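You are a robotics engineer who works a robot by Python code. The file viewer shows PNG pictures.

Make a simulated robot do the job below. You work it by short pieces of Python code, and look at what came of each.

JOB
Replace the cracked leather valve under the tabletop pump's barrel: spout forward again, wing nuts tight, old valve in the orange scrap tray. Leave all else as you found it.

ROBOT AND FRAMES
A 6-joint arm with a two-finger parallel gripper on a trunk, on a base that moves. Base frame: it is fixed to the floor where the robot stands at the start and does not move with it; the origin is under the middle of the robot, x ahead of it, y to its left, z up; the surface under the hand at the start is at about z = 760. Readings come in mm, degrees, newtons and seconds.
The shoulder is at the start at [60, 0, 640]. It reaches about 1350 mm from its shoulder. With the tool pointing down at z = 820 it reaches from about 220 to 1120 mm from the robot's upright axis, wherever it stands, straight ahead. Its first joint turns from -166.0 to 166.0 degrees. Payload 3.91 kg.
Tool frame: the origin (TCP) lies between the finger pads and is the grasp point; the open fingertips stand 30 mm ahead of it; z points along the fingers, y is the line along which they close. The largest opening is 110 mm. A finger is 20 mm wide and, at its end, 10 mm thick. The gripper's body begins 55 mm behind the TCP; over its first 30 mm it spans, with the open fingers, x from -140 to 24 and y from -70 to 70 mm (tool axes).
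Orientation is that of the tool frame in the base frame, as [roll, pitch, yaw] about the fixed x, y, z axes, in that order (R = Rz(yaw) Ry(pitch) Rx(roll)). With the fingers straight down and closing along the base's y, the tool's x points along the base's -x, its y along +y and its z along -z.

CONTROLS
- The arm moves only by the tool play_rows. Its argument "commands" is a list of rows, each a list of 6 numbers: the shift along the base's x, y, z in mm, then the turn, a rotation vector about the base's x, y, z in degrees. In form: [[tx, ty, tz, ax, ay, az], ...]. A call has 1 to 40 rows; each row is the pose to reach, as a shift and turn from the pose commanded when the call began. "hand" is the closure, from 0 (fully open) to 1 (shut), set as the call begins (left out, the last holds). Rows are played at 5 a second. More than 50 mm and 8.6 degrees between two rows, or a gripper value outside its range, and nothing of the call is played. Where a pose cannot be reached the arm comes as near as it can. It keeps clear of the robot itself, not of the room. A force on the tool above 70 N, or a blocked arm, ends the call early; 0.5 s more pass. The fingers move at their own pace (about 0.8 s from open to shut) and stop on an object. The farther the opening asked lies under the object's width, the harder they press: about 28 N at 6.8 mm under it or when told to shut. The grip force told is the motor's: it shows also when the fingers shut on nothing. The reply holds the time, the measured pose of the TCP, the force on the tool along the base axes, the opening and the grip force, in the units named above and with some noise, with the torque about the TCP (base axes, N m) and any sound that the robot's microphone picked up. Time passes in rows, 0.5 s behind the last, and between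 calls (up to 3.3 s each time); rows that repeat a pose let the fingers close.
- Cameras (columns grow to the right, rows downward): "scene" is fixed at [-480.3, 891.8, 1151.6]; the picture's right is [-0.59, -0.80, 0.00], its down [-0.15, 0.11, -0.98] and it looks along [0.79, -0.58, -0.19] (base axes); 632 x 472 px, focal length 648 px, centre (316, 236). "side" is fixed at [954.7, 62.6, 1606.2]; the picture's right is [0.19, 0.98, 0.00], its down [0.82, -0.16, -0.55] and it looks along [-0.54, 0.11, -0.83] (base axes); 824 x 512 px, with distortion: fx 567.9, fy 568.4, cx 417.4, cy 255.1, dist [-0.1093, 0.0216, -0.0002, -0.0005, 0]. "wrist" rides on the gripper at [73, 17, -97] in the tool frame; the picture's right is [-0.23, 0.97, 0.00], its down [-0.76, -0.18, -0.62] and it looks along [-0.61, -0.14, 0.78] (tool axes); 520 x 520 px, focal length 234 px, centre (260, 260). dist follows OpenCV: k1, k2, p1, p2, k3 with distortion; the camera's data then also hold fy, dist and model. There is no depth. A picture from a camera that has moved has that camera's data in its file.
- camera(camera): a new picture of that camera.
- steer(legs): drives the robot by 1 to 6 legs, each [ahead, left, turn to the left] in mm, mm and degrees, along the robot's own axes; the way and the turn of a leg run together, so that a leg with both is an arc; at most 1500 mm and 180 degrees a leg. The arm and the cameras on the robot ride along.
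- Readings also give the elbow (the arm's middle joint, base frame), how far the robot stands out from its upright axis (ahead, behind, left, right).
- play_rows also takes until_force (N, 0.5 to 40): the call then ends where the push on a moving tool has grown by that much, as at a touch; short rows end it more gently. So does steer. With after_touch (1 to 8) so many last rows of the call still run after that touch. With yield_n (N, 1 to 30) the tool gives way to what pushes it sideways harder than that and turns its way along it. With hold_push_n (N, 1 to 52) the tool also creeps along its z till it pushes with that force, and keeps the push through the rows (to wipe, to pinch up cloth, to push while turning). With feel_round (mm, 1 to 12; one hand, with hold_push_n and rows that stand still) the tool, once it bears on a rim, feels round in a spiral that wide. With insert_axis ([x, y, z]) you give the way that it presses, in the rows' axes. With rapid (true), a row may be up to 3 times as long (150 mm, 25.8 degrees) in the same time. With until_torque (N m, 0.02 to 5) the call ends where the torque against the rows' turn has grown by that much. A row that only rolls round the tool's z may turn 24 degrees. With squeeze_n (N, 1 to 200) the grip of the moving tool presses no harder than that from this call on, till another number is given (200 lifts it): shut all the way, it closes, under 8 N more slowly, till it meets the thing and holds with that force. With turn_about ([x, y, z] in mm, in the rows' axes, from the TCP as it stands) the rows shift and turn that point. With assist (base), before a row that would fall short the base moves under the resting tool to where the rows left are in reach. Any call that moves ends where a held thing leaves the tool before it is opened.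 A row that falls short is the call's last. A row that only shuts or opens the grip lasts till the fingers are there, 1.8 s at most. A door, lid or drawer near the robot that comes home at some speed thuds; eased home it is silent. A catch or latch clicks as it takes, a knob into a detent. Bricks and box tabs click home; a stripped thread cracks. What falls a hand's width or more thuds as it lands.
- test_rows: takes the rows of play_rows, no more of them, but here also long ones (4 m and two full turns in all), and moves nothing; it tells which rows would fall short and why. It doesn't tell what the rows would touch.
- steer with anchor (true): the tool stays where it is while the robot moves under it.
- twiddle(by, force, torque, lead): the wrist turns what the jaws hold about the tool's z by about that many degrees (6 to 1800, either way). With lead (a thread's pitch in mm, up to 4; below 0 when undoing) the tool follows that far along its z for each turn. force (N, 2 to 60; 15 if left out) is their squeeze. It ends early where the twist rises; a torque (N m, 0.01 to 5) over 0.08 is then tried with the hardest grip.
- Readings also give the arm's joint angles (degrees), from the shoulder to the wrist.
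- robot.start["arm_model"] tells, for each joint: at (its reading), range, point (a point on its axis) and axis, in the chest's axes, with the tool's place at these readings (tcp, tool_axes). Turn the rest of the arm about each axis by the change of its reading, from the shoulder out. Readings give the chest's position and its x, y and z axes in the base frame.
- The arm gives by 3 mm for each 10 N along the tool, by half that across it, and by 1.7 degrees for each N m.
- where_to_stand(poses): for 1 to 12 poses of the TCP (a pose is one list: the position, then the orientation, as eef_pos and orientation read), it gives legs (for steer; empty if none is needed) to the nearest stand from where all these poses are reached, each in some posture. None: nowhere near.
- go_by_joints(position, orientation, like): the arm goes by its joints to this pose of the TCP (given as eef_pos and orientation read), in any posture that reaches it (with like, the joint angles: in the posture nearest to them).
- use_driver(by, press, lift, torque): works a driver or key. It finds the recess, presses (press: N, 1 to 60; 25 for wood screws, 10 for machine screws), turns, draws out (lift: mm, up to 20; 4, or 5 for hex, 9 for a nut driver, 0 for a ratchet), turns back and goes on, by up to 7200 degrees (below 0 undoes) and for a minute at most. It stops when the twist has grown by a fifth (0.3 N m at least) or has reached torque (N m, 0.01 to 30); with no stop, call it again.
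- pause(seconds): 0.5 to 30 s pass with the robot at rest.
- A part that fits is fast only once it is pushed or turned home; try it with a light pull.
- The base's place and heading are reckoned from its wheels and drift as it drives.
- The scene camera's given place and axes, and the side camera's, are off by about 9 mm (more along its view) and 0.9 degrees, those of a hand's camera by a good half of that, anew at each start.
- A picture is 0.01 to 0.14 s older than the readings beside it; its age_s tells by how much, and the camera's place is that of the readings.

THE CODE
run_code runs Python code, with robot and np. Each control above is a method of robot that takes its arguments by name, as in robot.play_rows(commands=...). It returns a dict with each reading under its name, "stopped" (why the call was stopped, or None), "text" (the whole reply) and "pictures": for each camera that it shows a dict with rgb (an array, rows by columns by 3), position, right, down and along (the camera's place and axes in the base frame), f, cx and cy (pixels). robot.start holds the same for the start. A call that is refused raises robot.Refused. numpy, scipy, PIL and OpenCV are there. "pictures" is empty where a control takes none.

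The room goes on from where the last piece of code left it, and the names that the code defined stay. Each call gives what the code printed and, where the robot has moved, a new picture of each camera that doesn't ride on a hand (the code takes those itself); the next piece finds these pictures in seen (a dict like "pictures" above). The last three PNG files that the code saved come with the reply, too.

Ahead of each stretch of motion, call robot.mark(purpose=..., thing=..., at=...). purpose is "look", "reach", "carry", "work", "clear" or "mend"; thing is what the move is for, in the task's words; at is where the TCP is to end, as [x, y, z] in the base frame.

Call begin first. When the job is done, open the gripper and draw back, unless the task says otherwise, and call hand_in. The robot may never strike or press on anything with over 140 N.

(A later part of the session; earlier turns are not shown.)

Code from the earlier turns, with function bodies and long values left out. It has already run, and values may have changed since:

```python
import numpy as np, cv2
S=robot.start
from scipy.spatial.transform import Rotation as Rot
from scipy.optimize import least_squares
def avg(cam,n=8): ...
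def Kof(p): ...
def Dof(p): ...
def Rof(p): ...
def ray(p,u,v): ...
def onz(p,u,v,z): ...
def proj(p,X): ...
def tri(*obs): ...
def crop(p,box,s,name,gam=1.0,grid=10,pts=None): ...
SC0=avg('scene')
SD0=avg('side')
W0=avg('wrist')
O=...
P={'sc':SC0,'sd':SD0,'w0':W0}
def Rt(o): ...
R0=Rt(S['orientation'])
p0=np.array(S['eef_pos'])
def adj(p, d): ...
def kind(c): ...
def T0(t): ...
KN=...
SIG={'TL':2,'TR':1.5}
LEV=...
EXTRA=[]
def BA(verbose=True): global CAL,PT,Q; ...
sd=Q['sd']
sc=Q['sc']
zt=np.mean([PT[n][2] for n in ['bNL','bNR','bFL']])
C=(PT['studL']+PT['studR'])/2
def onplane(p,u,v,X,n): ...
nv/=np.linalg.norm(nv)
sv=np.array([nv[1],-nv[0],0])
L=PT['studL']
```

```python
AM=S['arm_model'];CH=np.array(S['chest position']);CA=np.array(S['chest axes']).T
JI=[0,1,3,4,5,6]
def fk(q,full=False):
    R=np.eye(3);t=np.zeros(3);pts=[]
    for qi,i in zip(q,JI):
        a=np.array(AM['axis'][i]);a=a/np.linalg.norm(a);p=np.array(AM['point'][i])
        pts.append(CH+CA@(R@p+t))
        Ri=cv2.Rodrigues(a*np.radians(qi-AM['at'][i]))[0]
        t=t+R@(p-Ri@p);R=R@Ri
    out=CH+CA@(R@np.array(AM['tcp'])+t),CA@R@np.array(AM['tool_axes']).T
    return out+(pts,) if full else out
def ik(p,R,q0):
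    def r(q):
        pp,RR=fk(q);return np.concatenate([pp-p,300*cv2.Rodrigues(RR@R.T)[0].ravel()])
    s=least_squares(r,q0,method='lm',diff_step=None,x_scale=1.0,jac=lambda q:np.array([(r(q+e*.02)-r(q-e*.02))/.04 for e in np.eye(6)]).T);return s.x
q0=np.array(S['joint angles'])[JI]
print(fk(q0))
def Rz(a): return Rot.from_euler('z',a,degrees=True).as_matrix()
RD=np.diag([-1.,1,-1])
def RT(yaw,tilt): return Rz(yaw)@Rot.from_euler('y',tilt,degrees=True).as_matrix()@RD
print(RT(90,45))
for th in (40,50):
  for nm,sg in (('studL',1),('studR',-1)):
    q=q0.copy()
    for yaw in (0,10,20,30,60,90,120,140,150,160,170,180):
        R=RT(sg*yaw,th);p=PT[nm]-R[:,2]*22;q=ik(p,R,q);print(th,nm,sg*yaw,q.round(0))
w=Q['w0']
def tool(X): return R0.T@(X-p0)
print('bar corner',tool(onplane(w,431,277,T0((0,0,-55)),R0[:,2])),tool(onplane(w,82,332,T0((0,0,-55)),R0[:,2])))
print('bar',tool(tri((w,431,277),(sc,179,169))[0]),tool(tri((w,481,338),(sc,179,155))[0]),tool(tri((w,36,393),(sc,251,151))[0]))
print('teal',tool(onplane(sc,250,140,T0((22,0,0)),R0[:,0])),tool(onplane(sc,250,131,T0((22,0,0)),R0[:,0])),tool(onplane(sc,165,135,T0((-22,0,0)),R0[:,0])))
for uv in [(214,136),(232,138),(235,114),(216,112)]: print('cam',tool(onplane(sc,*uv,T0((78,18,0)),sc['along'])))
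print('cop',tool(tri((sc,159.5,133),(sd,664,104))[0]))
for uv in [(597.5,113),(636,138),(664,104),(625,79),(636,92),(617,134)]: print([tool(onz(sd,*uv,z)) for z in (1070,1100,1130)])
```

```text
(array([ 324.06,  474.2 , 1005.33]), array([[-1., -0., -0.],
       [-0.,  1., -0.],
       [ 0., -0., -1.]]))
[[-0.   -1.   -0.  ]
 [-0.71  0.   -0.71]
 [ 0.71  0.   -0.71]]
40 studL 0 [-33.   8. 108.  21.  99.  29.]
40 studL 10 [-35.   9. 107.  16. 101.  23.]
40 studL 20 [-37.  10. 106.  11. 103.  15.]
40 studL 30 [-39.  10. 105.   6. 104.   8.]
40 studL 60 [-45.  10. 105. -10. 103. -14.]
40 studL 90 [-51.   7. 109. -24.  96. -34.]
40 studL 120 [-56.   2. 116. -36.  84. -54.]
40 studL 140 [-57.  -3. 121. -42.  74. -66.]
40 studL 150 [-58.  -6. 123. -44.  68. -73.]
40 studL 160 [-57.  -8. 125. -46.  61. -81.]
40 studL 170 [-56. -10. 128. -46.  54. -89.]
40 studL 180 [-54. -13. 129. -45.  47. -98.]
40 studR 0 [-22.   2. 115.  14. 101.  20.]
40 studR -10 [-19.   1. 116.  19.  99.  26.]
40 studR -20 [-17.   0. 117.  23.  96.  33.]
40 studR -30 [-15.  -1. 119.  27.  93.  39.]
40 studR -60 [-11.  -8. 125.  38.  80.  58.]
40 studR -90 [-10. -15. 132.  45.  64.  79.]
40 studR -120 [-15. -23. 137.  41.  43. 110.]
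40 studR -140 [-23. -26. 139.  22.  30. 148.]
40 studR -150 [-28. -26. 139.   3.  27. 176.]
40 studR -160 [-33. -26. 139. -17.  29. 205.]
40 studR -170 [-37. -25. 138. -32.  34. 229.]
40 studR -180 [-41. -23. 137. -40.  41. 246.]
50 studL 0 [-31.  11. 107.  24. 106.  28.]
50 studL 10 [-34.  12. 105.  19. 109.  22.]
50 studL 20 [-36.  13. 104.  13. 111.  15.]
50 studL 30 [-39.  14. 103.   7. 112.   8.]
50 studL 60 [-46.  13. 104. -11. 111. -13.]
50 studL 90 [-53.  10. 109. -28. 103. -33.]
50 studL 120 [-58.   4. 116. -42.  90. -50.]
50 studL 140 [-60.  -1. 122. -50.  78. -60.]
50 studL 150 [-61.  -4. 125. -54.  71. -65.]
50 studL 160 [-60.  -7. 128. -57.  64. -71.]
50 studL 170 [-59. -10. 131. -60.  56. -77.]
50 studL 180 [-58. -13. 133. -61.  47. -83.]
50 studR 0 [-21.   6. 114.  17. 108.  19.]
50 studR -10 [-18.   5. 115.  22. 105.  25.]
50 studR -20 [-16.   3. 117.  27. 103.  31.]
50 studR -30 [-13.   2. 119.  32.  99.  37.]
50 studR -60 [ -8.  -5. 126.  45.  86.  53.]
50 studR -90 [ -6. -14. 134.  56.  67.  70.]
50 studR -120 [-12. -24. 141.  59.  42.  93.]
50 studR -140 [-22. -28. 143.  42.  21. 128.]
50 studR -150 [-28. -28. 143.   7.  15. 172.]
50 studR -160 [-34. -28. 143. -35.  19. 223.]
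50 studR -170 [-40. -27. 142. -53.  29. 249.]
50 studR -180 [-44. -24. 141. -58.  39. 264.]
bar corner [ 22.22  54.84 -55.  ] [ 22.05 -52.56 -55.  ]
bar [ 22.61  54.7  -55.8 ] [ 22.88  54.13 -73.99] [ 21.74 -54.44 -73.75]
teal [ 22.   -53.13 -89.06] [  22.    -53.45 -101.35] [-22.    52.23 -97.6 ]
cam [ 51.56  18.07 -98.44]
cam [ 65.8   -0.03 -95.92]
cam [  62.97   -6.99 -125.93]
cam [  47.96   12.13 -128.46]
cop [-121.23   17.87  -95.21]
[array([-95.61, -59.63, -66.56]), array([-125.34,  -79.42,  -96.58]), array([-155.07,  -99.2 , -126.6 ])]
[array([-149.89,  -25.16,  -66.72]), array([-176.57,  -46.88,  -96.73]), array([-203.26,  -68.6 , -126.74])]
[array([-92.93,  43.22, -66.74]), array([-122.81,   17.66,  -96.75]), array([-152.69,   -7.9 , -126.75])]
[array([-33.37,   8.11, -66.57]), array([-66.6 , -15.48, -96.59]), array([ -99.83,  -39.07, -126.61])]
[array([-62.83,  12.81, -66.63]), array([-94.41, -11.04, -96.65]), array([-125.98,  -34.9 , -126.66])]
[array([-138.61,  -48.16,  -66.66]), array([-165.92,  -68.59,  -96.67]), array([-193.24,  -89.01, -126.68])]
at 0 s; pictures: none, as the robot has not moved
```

```python
print('spout end',tri((w,64,286),(sc,309.5,226.3)))
C=(PT['studL']+PT['studR'])/2
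def pump_d(X,C):
    X=X-np.array([C[0],C[1],C[2]-849.1]);r=np.hypot(X[:,0],X[:,1]);z=X[:,2];out={}
    def cyl(R,a,b):
        dr=r-R;dz=np.maximum(a-z,z-b);return np.where((dr>0)|(dz>0),np.hypot(np.maximum(dr,0),np.maximum(dz,0)),np.maximum(dr,dz))
    def cap(pl,R):
        ds=[]
        for a,b in zip(pl[:-1],pl[1:]):
            a=np.array([a[0],0,a[1]],float);b=np.array([b[0],0,b[1]],float);t=np.clip((X-a)@(b-a)/((b-a)@(b-a)),0,1);ds.append(np.linalg.norm(X-a-t[:,None]*(b-a),axis=1)-R)
        return np.min(ds,0)
    out['barrel']=np.min([cyl(28,836,960),cyl(33,836,845),cyl(35,963,1000),cyl(37,997,1012)],0)
    out['spout']=cap(SP,14.5);out['handle']=cap(HD,7.5);out['table']=z-762
    return out
SP=[(-30,980),(-55,980),(-78,970),(-92,947)];HD=[(-9,1056),(40,1050),(85,992),(110,920)]
def boxpts(x,y,z,st=4):
    g=np.meshgrid(*[np.linspace(a,b,max(2,int((b-a)/st)+1)) for a,b in (x,y,z)],indexing='ij');G=np.stack(g,-1)
    m=np.ones(G.shape[:3],bool);m[1:-1,1:-1,1:-1]=False;return G[m]
def sph(c,r):
    v=np.random.RandomState(0).randn(400,3);return np.array(c)+r*v/np.linalg.norm(v,axis=1)[:,None]
def hand(op):
    h=op/2
    return dict(body=boxpts((-23,23),(-55,55),(-103,-55)),cam=sph((81,19,-111),19),cop=sph((-112,-20,-80),40),
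     fing=np.vstack([boxpts((-10,10),(h,h+10),(0,30)),boxpts((-10,10),(-h-10,-h),(0,30)),boxpts((-11,11),(h,h+15),(-55,5)),boxpts((-11,11),(-h-15,-h),(-55,5))]),
     wrist=np.vstack([sph((0,0,-125),34),sph((0,0,-150),36),sph((0,0,-205),58)]))
def clear(p,R,op,C):
    best=[]
    for k,v in hand(op).items():
        for n,d in pump_d(p+v@R.T,C).items(): best.append((round(float(d.min()),1),k,n))
    return sorted(best)[:3]
def nutpose(N,yaw,th,zc=-10.5,u=0):
    # the fingers' lowest corner on the nut's axis, zc from the stud's top
    R=RT(yaw,th);return N+np.array([0,0,zc])+Rz(yaw)@np.array([u,0,0])-R@np.array([-10,0,30]),R
for th in (40,45,50,55):
    for yaw in (-5,0,5,10,90,165,170,175,180):
        print(th,yaw,clear(*nutpose(PT['studL'],yaw,th),50,C))
pts=[(C[0]+a,C[1],b) for a,b in SP+HD]
crop(SC0,(235,130,330,300),5,'a.png',.6,pts=proj(sc,pts));crop(SD0,(460,130,550,290),5,'b.png',.8,pts=proj(sd,pts))
print('cabinets',onz(sd,487,112,0),onz(sd,300,135,0),onz(sd,763,88,0))
CH0=CH.copy()
for bx,by in ((0,280),(-80,280)):
  CH=CH0+[bx,by,0]
  for nm,sg in (('studL',1),('studR',-1)):
    q=q0.copy()
    for yaw in (-5,0,30,60,90,120,140,150,160,170,175,180):
        p,R=nutpose(PT[nm],sg*yaw,48);q=ik(p,R,q);print(bx,by,nm,sg*yaw,q.round(0))
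CH=CH0
```

```text
spout end (array([363.77, 277.12, 944.03]), array([0.15, 0.15]))
40 -5 [(-3.0, 'fing', 'barrel'), (-2.6, 'body', 'barrel'), (7.6, 'body', 'handle')]
40 0 [(-2.7, 'fing', 'barrel'), (2.8, 'body', 'barrel'), (6.9, 'body', 'handle')]
40 5 [(-2.8, 'fing', 'barrel'), (8.1, 'body', 'barrel'), (12.2, 'body', 'handle')]
40 10 [(-2.6, 'fing', 'barrel'), (13.4, 'body', 'barrel'), (19.9, 'body', 'handle')]
40 90 [(23.6, 'fing', 'barrel'), (32.8, 'cam', 'barrel'), (55.5, 'cop', 'table')]
40 165 [(-1.6, 'fing', 'barrel'), (2.3, 'cam', 'barrel'), (14.6, 'body', 'spout')]
40 170 [(-2.5, 'fing', 'barrel'), (-0.1, 'cam', 'barrel'), (9.8, 'body', 'spout')]
40 175 [(-2.8, 'fing', 'barrel'), (-2.7, 'cam', 'barrel'), (4.2, 'body', 'spout')]
40 180 [(-4.9, 'cam', 'barrel'), (-2.7, 'fing', 'barrel'), (-0.9, 'body', 'spout')]
45 -5 [(-3.0, 'fing', 'barrel'), (3.1, 'body', 'handle'), (4.3, 'body', 'barrel')]
45 0 [(-2.6, 'fing', 'barrel'), (4.2, 'body', 'handle'), (9.8, 'body', 'barrel')]
45 5 [(-2.8, 'fing', 'barrel'), (12.0, 'body', 'handle'), (15.3, 'body', 'barrel')]
45 10 [(-2.5, 'fing', 'barrel'), (19.9, 'body', 'handle'), (20.7, 'body', 'barrel')]
45 90 [(25.0, 'fing', 'barrel'), (43.0, 'cop', 'table'), (46.7, 'cam', 'barrel')]
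45 165 [(-1.5, 'fing', 'barrel'), (12.7, 'cam', 'barrel'), (16.0, 'body', 'spout')]
45 170 [(-2.5, 'fing', 'barrel'), (9.3, 'cam', 'barrel'), (9.7, 'body', 'spout')]
45 175 [(-2.8, 'fing', 'barrel'), (4.0, 'body', 'spout'), (6.0, 'cam', 'barrel')]
45 180 [(-2.6, 'fing', 'barrel'), (-1.2, 'body', 'spout'), (2.7, 'cam', 'barrel')]
50 -5 [(-3.0, 'fing', 'barrel'), (0.5, 'body', 'handle'), (11.2, 'body', 'barrel')]
50 0 [(-2.6, 'fing', 'barrel'), (3.5, 'body', 'handle'), (16.8, 'body', 'barrel')]
50 5 [(-2.8, 'fing', 'barrel'), (12.0, 'body', 'handle'), (22.3, 'body', 'barrel')]
50 10 [(-2.5, 'fing', 'barrel'), (19.7, 'body', 'handle'), (27.7, 'body', 'barrel')]
50 90 [(26.5, 'fing', 'barrel'), (29.8, 'cop', 'table'), (60.7, 'cam', 'barrel')]
50 165 [(-1.4, 'fing', 'barrel'), (17.5, 'body', 'spout'), (24.1, 'cam', 'barrel')]
50 170 [(-2.4, 'fing', 'barrel'), (10.6, 'body', 'spout'), (20.3, 'cam', 'barrel')]
50 175 [(-2.8, 'fing', 'barrel'), (3.6, 'body', 'spout'), (16.4, 'cam', 'barrel')]
50 180 [(-2.6, 'fing', 'barrel'), (-2.1, 'body', 'spout'), (12.3, 'cam', 'barrel')]
55 -5 [(-2.9, 'fing', 'barrel'), (0.9, 'body', 'handle'), (15.3, 'wrist', 'handle')]
55 0 [(-2.6, 'fing', 'barrel'), (3.6, 'body', 'handle'), (16.6, 'cop', 'table')]
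55 5 [(-2.8, 'fing', 'barrel'), (12.0, 'body', 'handle'), (16.6, 'cop', 'table')]
55 10 [(-2.4, 'fing', 'barrel'), (16.6, 'cop', 'table'), (19.6, 'body', 'handle')]
55 90 [(16.6, 'cop', 'table'), (28.0, 'fing', 'barrel'), (74.3, 'cam', 'barrel')]
55 165 [(-1.3, 'fing', 'barrel'), (16.6, 'cop', 'table'), (20.5, 'body', 'spout')]
55 170 [(-2.3, 'fing', 'barrel'), (12.9, 'body', 'spout'), (16.6, 'cop', 'table')]
55 175 [(-2.8, 'fing', 'barrel'), (4.7, 'body', 'spout'), (16.6, 'cop', 'table')]
55 180 [(-2.9, 'body', 'spout'), (-2.6, 'fing', 'barrel'), (15.7, 'cam', 'spout')]
cabinets [-723.02  667.44   -0.  ] [-731.57  -94.75    0.  ] [-682.38 1942.71    0.  ]
0 280 studL -5 [ -5.   2. 118.   8. 108.   9.]
0 280 studL 0 [ -7.   2. 118.   5. 108.   6.]
0 280 studL 30 [-16.   1. 118. -11. 107. -13.]
0 280 studL 60 [-24.  -2. 122. -27. 101. -31.]
0 280 studL 90 [-31.  -9. 128. -40.  90. -48.]
0 280 studL 120 [-34. -17. 135. -50.  75. -66.]
0 280 studL 140 [-33. -24. 140. -54.  61. -80.]
0 280 studL 150 [-31. -27. 142. -55.  53. -89.]
0 280 studL 160 [ -28.  -30.  143.  -53.   44. -100.]
0 280 studL 170 [ -23.  -32.  144.  -46.   34. -116.]
0 280 studL 175 [ -20.  -33.  145.  -40.   29. -127.]
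0 280 studL 180 [ -16.  -34.  145.  -30.   25. -142.]
0 280 studR 5 [  5.   2. 118.  -8. 108.  -9.]
0 280 studR 0 [  7.   2. 118.  -5. 108.  -6.]
0 280 studR -30 [ 15.   1. 118.  11. 107.  13.]
0 280 studR -60 [ 24.  -2. 122.  27. 101.  31.]
0 280 studR -90 [ 31.  -8. 128.  40.  90.  48.]
0 280 studR -120 [ 34. -17. 135.  50.  75.  66.]
0 280 studR -140 [ 33. -24. 140.  55.  61.  80.]
0 280 studR -150 [ 31. -27. 142.  55.  53.  89.]
0 280 studR -160 [ 28. -30. 143.  53.  43. 100.]
0 280 studR -170 [ 22. -32. 144.  46.  34. 116.]
0 280 studR -175 [ 19. -33. 145.  39.  29. 127.]
0 280 studR -180 [ 16. -34. 145.  29.  25. 142.]
-80 280 studL -5 [ -5.   9. 109.   8. 109.   9.]
-80 280 studL 0 [ -6.   9. 109.   5. 110.   5.]
-80 280 studL 30 [-14.   8. 110. -13. 108. -15.]
-80 280 studL 60 [-21.   5. 114. -29. 100. -34.]
-80 280 studL 90 [-26.  -2. 121. -42.  87. -51.]
-80 280 studL 120 [-28. -10. 129. -52.  70. -68.]
-80 280 studL 140 [-27. -16. 134. -57.  55. -81.]
-80 280 studL 150 [-25. -19. 136. -57.  46. -90.]
-80 280 studL 160 [ -21.  -21.  138.  -55.   37. -101.]
-80 280 studL 170 [ -17.  -23.  139.  -48.   27. -117.]
-80 280 studL 175 [ -15.  -24.  140.  -40.   23. -128.]
-80 280 studL 180 [ -12.  -24.  140.  -29.   19. -145.]
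-80 280 studR 5 [  5.   9. 109.  -7. 110.  -9.]
-80 280 studR 0 [  6.   9. 109.  -5. 110.  -5.]
-80 280 studR -30 [ 14.   8. 110.  13. 108.  15.]
-80 280 studR -60 [ 21.   5. 114.  29. 100.  34.]
-80 280 studR -90 [ 26.  -2. 121.  42.  87.  51.]
-80 280 studR -120 [ 28. -10. 129.  52.  70.  68.]
-80 280 studR -140 [ 27. -16. 134.  57.  55.  81.]
-80 280 studR -150 [ 24. -19. 136.  57.  46.  90.]
-80 280 studR -160 [ 21. -21. 138.  55.  37. 101.]
-80 280 studR -170 [ 17. -23. 139.  48.  27. 117.]
-80 280 studR -175 [ 15. -24. 140.  40.  23. 129.]
-80 280 studR -180 [ 12. -24. 140.  29.  19. 145.]
at 0 s; pictures: a.png, b.png
```

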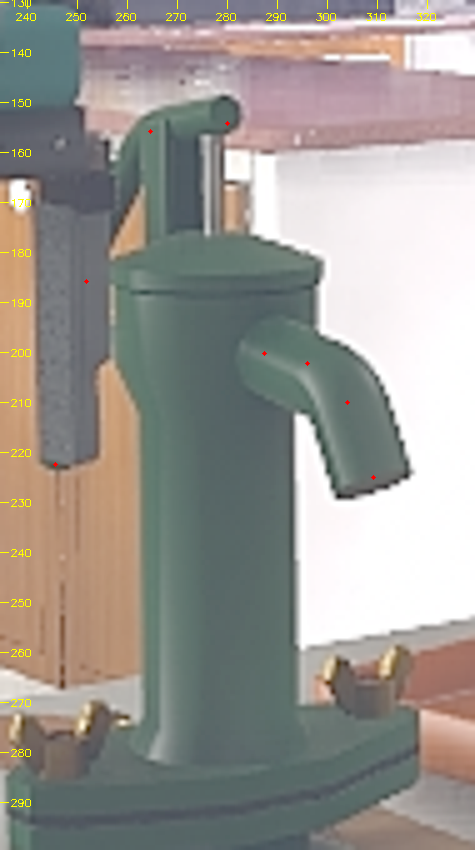

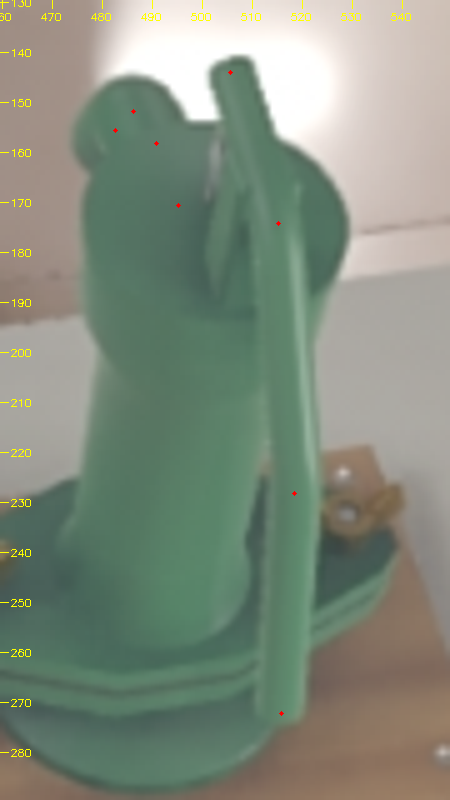

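```python
def show(r):
    print('t',r['time'],'pos',r['eef_pos'],'ori',r['orientation'],'F',r['contact_force'],'T',r['wrist_torque'],'w',r['grip_width'],'gf',r['gripper_force'],'stop',r['stopped'])
robot.mark(purpose='reach',thing='left wing nut (stand square to the pump)',at=[325,476,1003])
r=robot.steer(legs=[[-60,280,0]],anchor=True)
print(r['text']);print(r.keys(),r['pictures'].keys())
W1=avg('wrist');SC1=avg('scene');SD1=avg('side');r1=r
crop(W1,(0,0,520,520),2,'a.png',grid=20)
```

```text
time: 6.3
eef_pos: [326.2, 474.7, 1003.2]
orientation: [180.0, -0.1, 180.0]
contact_force: [-0.1, -1.0, -0.7]
wrist_torque: [-0.01, 0.0, 0.02]
grip_width: 110.3
gripper_force: 0.0
joint angles: [-31.0, -21.1, 0.0, 115.9, 0.0, 85.2, 31.0]
elbow: [-144.7, 191.2, 1210.0]
robot x, y, heading: [-58.3, 279.0, 0.1]
stands out: [528.0, 305.0, 305.0, 305.0]
chest position: [1.3, 280.0, 640.4]
chest axes: [[1.0, 0.0002, -0.0012], [-0.0002, 1.0, -0.0001], [0.0012, 0.0001, 1.0]]
dict_keys(['stopped', 'text', 'time', 'eef_pos', 'orientation', 'contact_force', 'wrist_torque', 'grip_width', 'gripper_force', 'joint angles', 'elbow', 'robot x, y, heading', 'stands out', 'chest position', 'chest axes', 'pictures']) dict_keys([])
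at 6 s; pictures: scene, side, a.png
```

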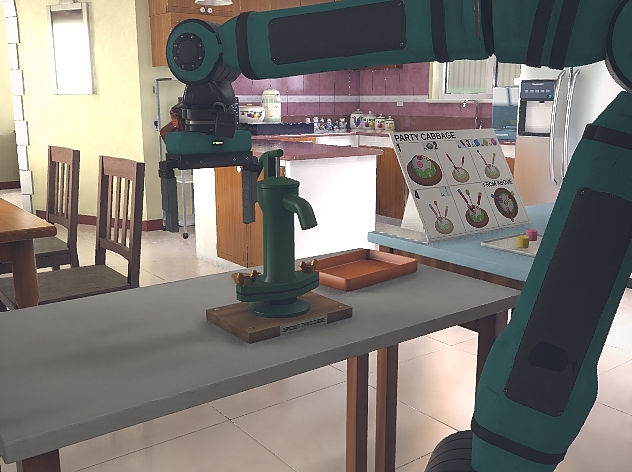

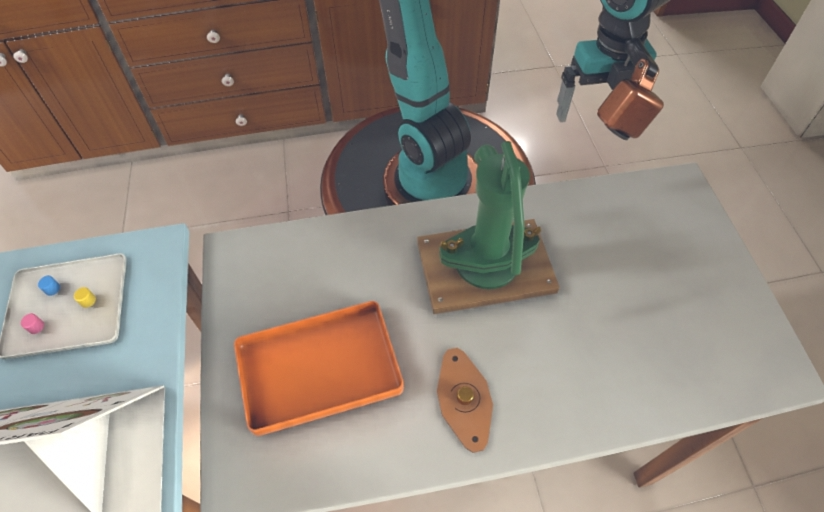

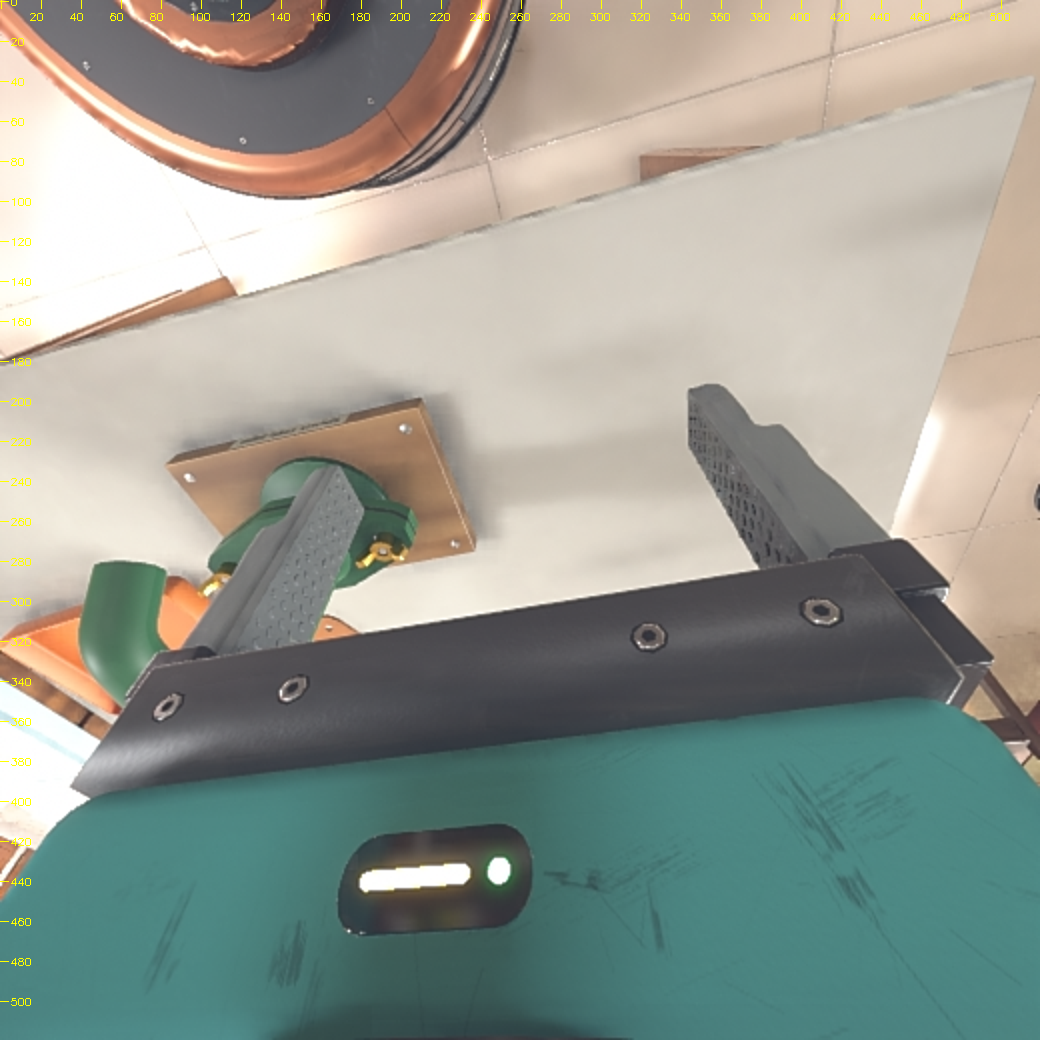

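```python
CH=np.array(r['chest position']);CA=np.array(r['chest axes']).T
last=r
cp=np.array(r['eef_pos']);cR=Rt(r['orientation'])
def meas(r=None):
    r=r or last;return np.array(r['eef_pos']),Rt(r['orientation'])
def rv(R): return Rot.from_matrix(R).as_rotvec(degrees=True)
def rows(path): return [[float(x) for x in np.concatenate([p-cp,rv(R@cR.T)])] for p,R in path]
def play(path,op=None,quiet=False,**kw):
    global cp,cR,last
    if op is not None: kw['hand']=float(np.clip(1-op/110,0,1))
    r=robot.play_rows(commands=rows(path),**kw);last=r
    if r['stopped']: cp,cR=meas(r)
    else: cp,cR=np.array(path[-1][0],float),path[-1][1]
    if not quiet:
        show(r);p,R=meas(r);print('   err',p-path[-1][0],rv(R@path[-1][1].T),{k:r[k] for k in r if k not in r1})
    return r
def ease(n,a=.25):
    t=(np.arange(n)+.5)/n;v=np.minimum(1,np.minimum(t,1-t)/a+.15);s=np.cumsum(v);return s/s[-1]
def route(way,mm=35,deg=7.5,start=None,a=.2,smooth=0,nmin=3):
    # even rows along way points, corners rounded over 'smooth' rows
    way=[start or (cp,cR)]+[(np.array(p,float),R) for p,R in way]
    L=np.array([max(np.linalg.norm(b[0]-a_[0])/mm,np.linalg.norm(rv(b[1]@a_[1].T))/deg,1e-3) for a_,b in zip(way[:-1],way[1:])]);cum=np.r_[0,np.cumsum(L)]
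    def at(s):
        s=np.clip(s,0,cum[-1]);i=min(np.searchsorted(cum,s,'right')-1,len(L)-1);t=(s-cum[i])/L[i];A,B=way[i],way[i+1]
        return A[0]+t*(B[0]-A[0]),Rot.from_rotvec(t*rv(B[1]@A[1].T),degrees=True).as_matrix()@A[1]
    n=nmin
    while np.diff(np.r_[0,ease(n,a)]).max()*cum[-1]>1: n+=1
    out=[]
    for s in ease(n,a)*cum[-1]:
        h=min(smooth,s,cum[-1]-s);out.append((np.mean([at(s+e)[0] for e in np.linspace(-h,h,9)],0),at(s)[1]))
    return out
def pclear(path,op,C_=None): return min(clear(p,R,op,C if C_ is None else C_)[0]+(i,) for i,(p,R) in enumerate(path))
def back(pose,d): return pose[0]-d*pose[1][:,2],pose[1]
TH=48
g=nutpose(PT['studL'],90,TH)
path=route([back(g,45)])
print(len(path),pclear(path,110),pclear(path,36));t=robot.test_rows(commands=rows(path));print(t['text'])
```

```text
16 (58.9, 'fing', 'barrel', 10) (59.2, 'fing', 'barrel', 15)
every row is in reach
at 6 s; pictures: scene, side
```

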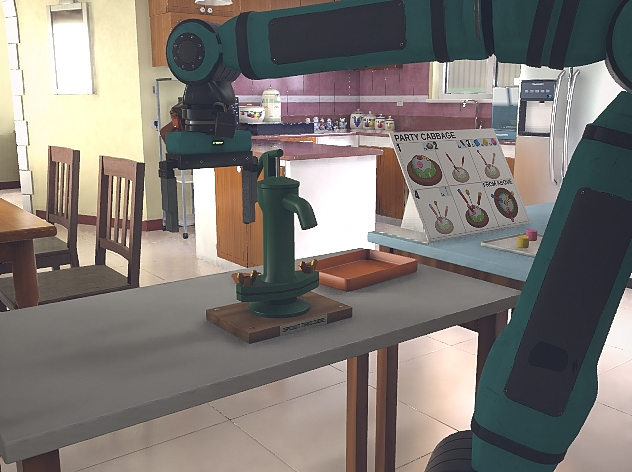

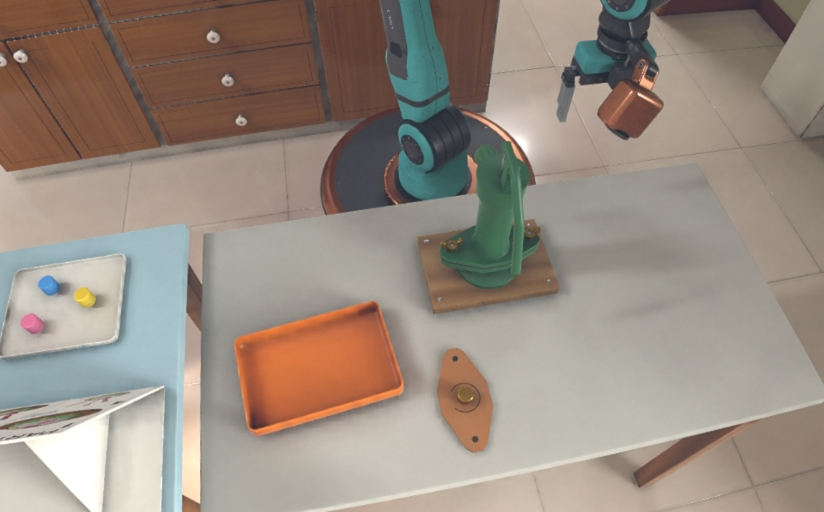

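```python
robot.mark(purpose='reach',thing='left wing nut',at=g[0].tolist())
play(path,op=36)
W2=avg('wrist');SC2=avg('scene');SD2=avg('side');r2=last
crop(W2,(0,0,520,520),2,'a.png',grid=20)
crop(W2,(160,90,360,290),6,'b.png',.8)
crop(SC2,(90,150,330,360),5,'c.png',.6)
```

```text
t 10.5 pos [453.1, 392.9, 895.6] ori [180.0, -47.9, -90.0] F [0.2, 0.4, -0.4] T [-0.02, -0.03, 0.01] w 36.2 gf 0.1 stop None
   err [ 0.58 -1.35 -0.68] [0.1 0.  0. ] {"joints allow a turn about the tool's z of": [220.0, -120.0]}
at 11 s; pictures: scene, side, a.png, b.png, c.png
```

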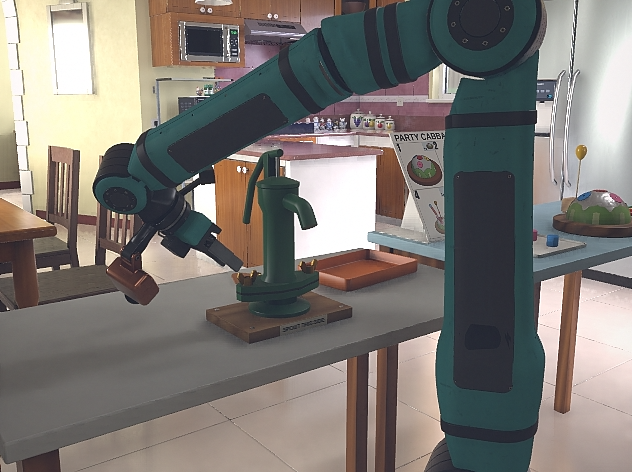

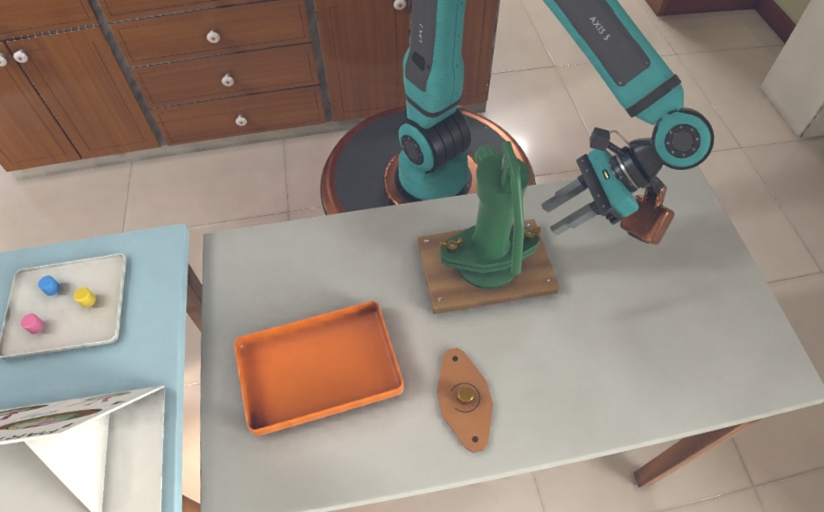

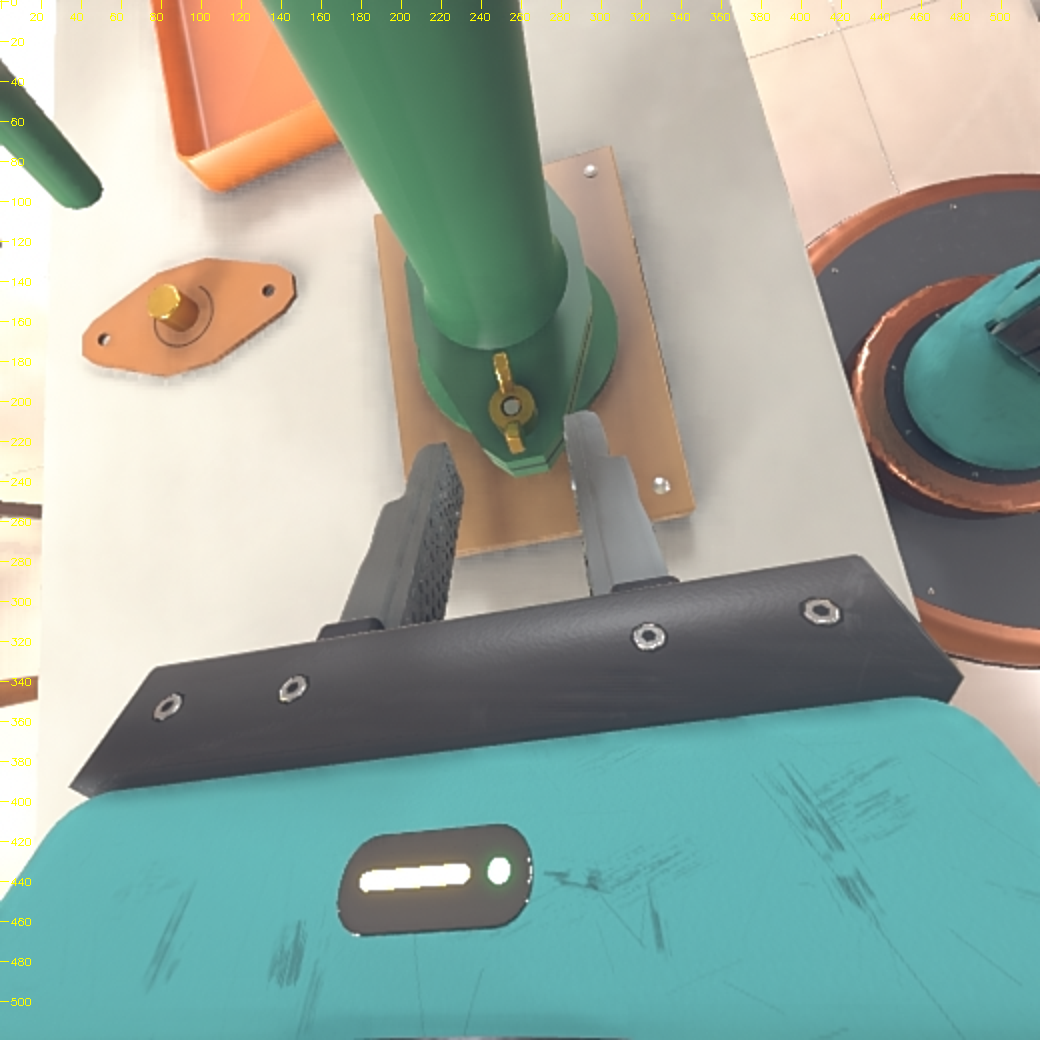

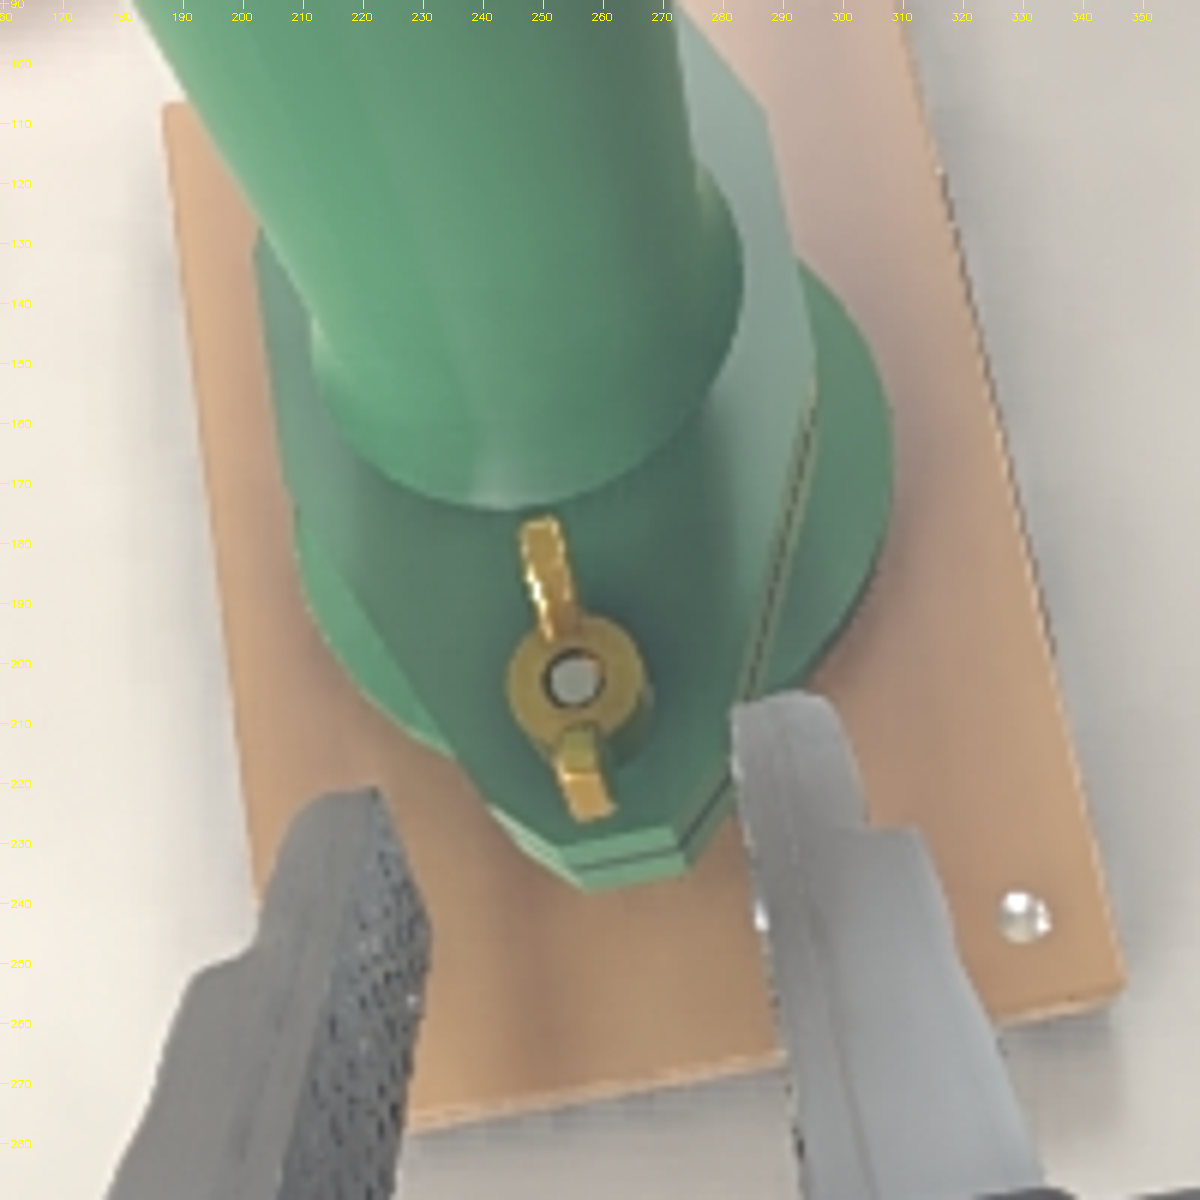

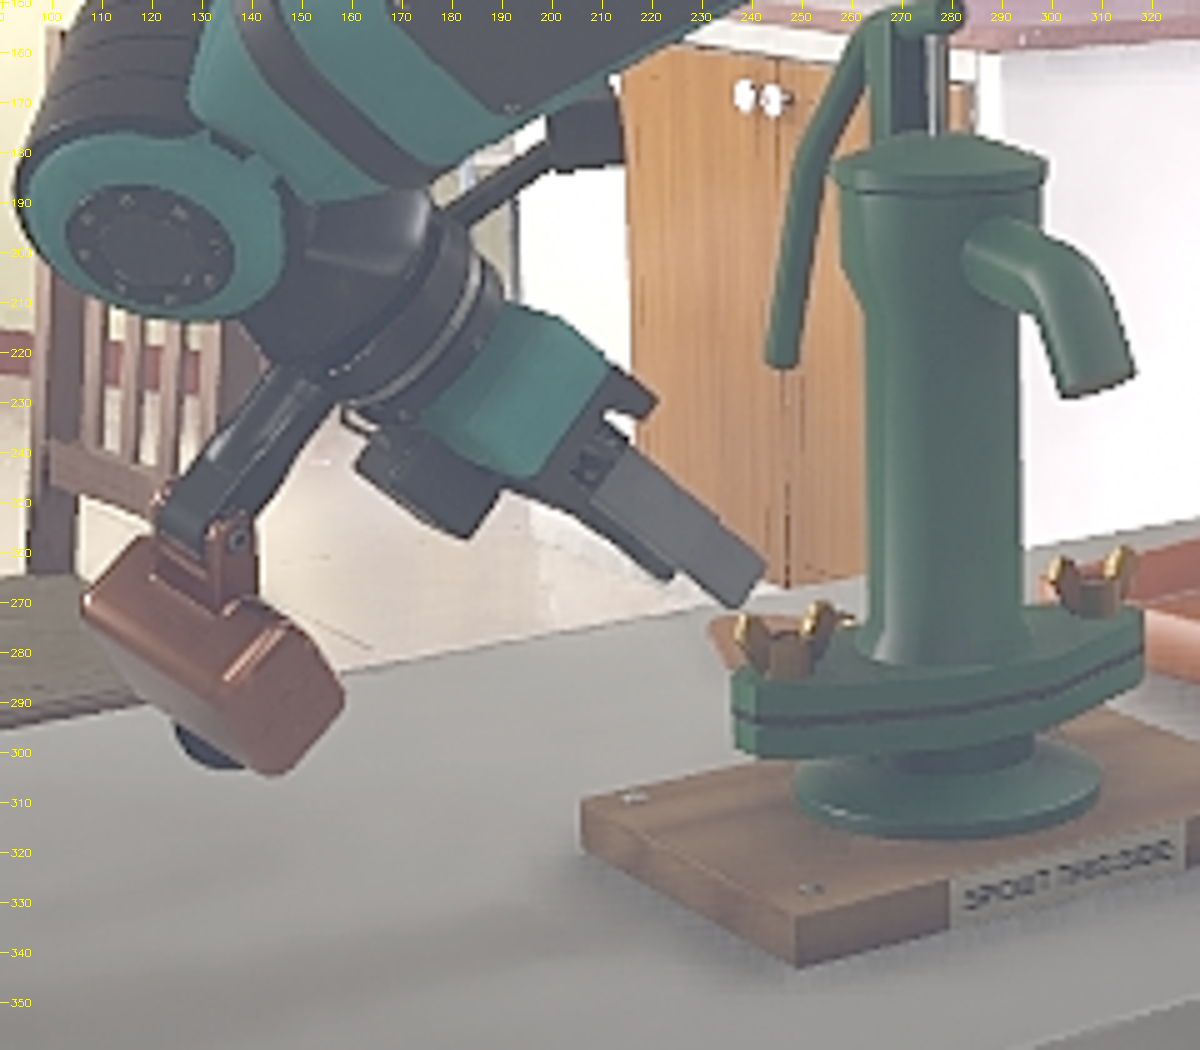

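```python
def gray(p): return cv2.cvtColor(p['rgb'],cv2.COLOR_RGB2GRAY)
def track(A,B,uv,win=11):
    q,_,_=cv2.calcOpticalFlowPyrLK(gray(A),gray(B),np.array([[uv]],np.float32),None,winSize=(win,win),maxLevel=1);return tuple(q[0,0].astype(float))
for n in O:
    if 'w0' in O[n]:
        uv=O[n].pop('w0');O[n]['w1']=track(W0,W1,uv);print(n,np.array(O[n]['w1'])-uv)
P={'sc':SC0,'sd':SD0,'w1':W1,'w2':W2}
def TT(r,t): p,R=meas(r);return p+R@np.array(t,float)
print(track(SC0,SC1,(248,222)),track(SD0,SD1,(562,120)))
crop(SD2,(520,110,700,260),6,'a.png',.7)
crop(W2,(20,60,170,200),7,'b.png')
crop(W2,(210,60,330,260),6,'c.png',.8)
```

```text
sNL [ 0.26 -0.04]
sNR [ 0.59 -0.05]
sFL [0.63 0.06]
tNL [0.41 0.22]
tNR [ 0.75 -0.05]
tFL [0.3  0.14]
bNL [0.26 0.2 ]
bNR [0.63 0.03]
studL [ 0.5  -0.02]
studR [0.43 0.08]
TL [-0.65  1.25]
(np.float64(247.99534606933594), np.float64(221.83700561523438)) (np.float64(561.8114013671875), np.float64(119.56547546386719))
at 11 s; pictures: a.png, b.png, c.png
```

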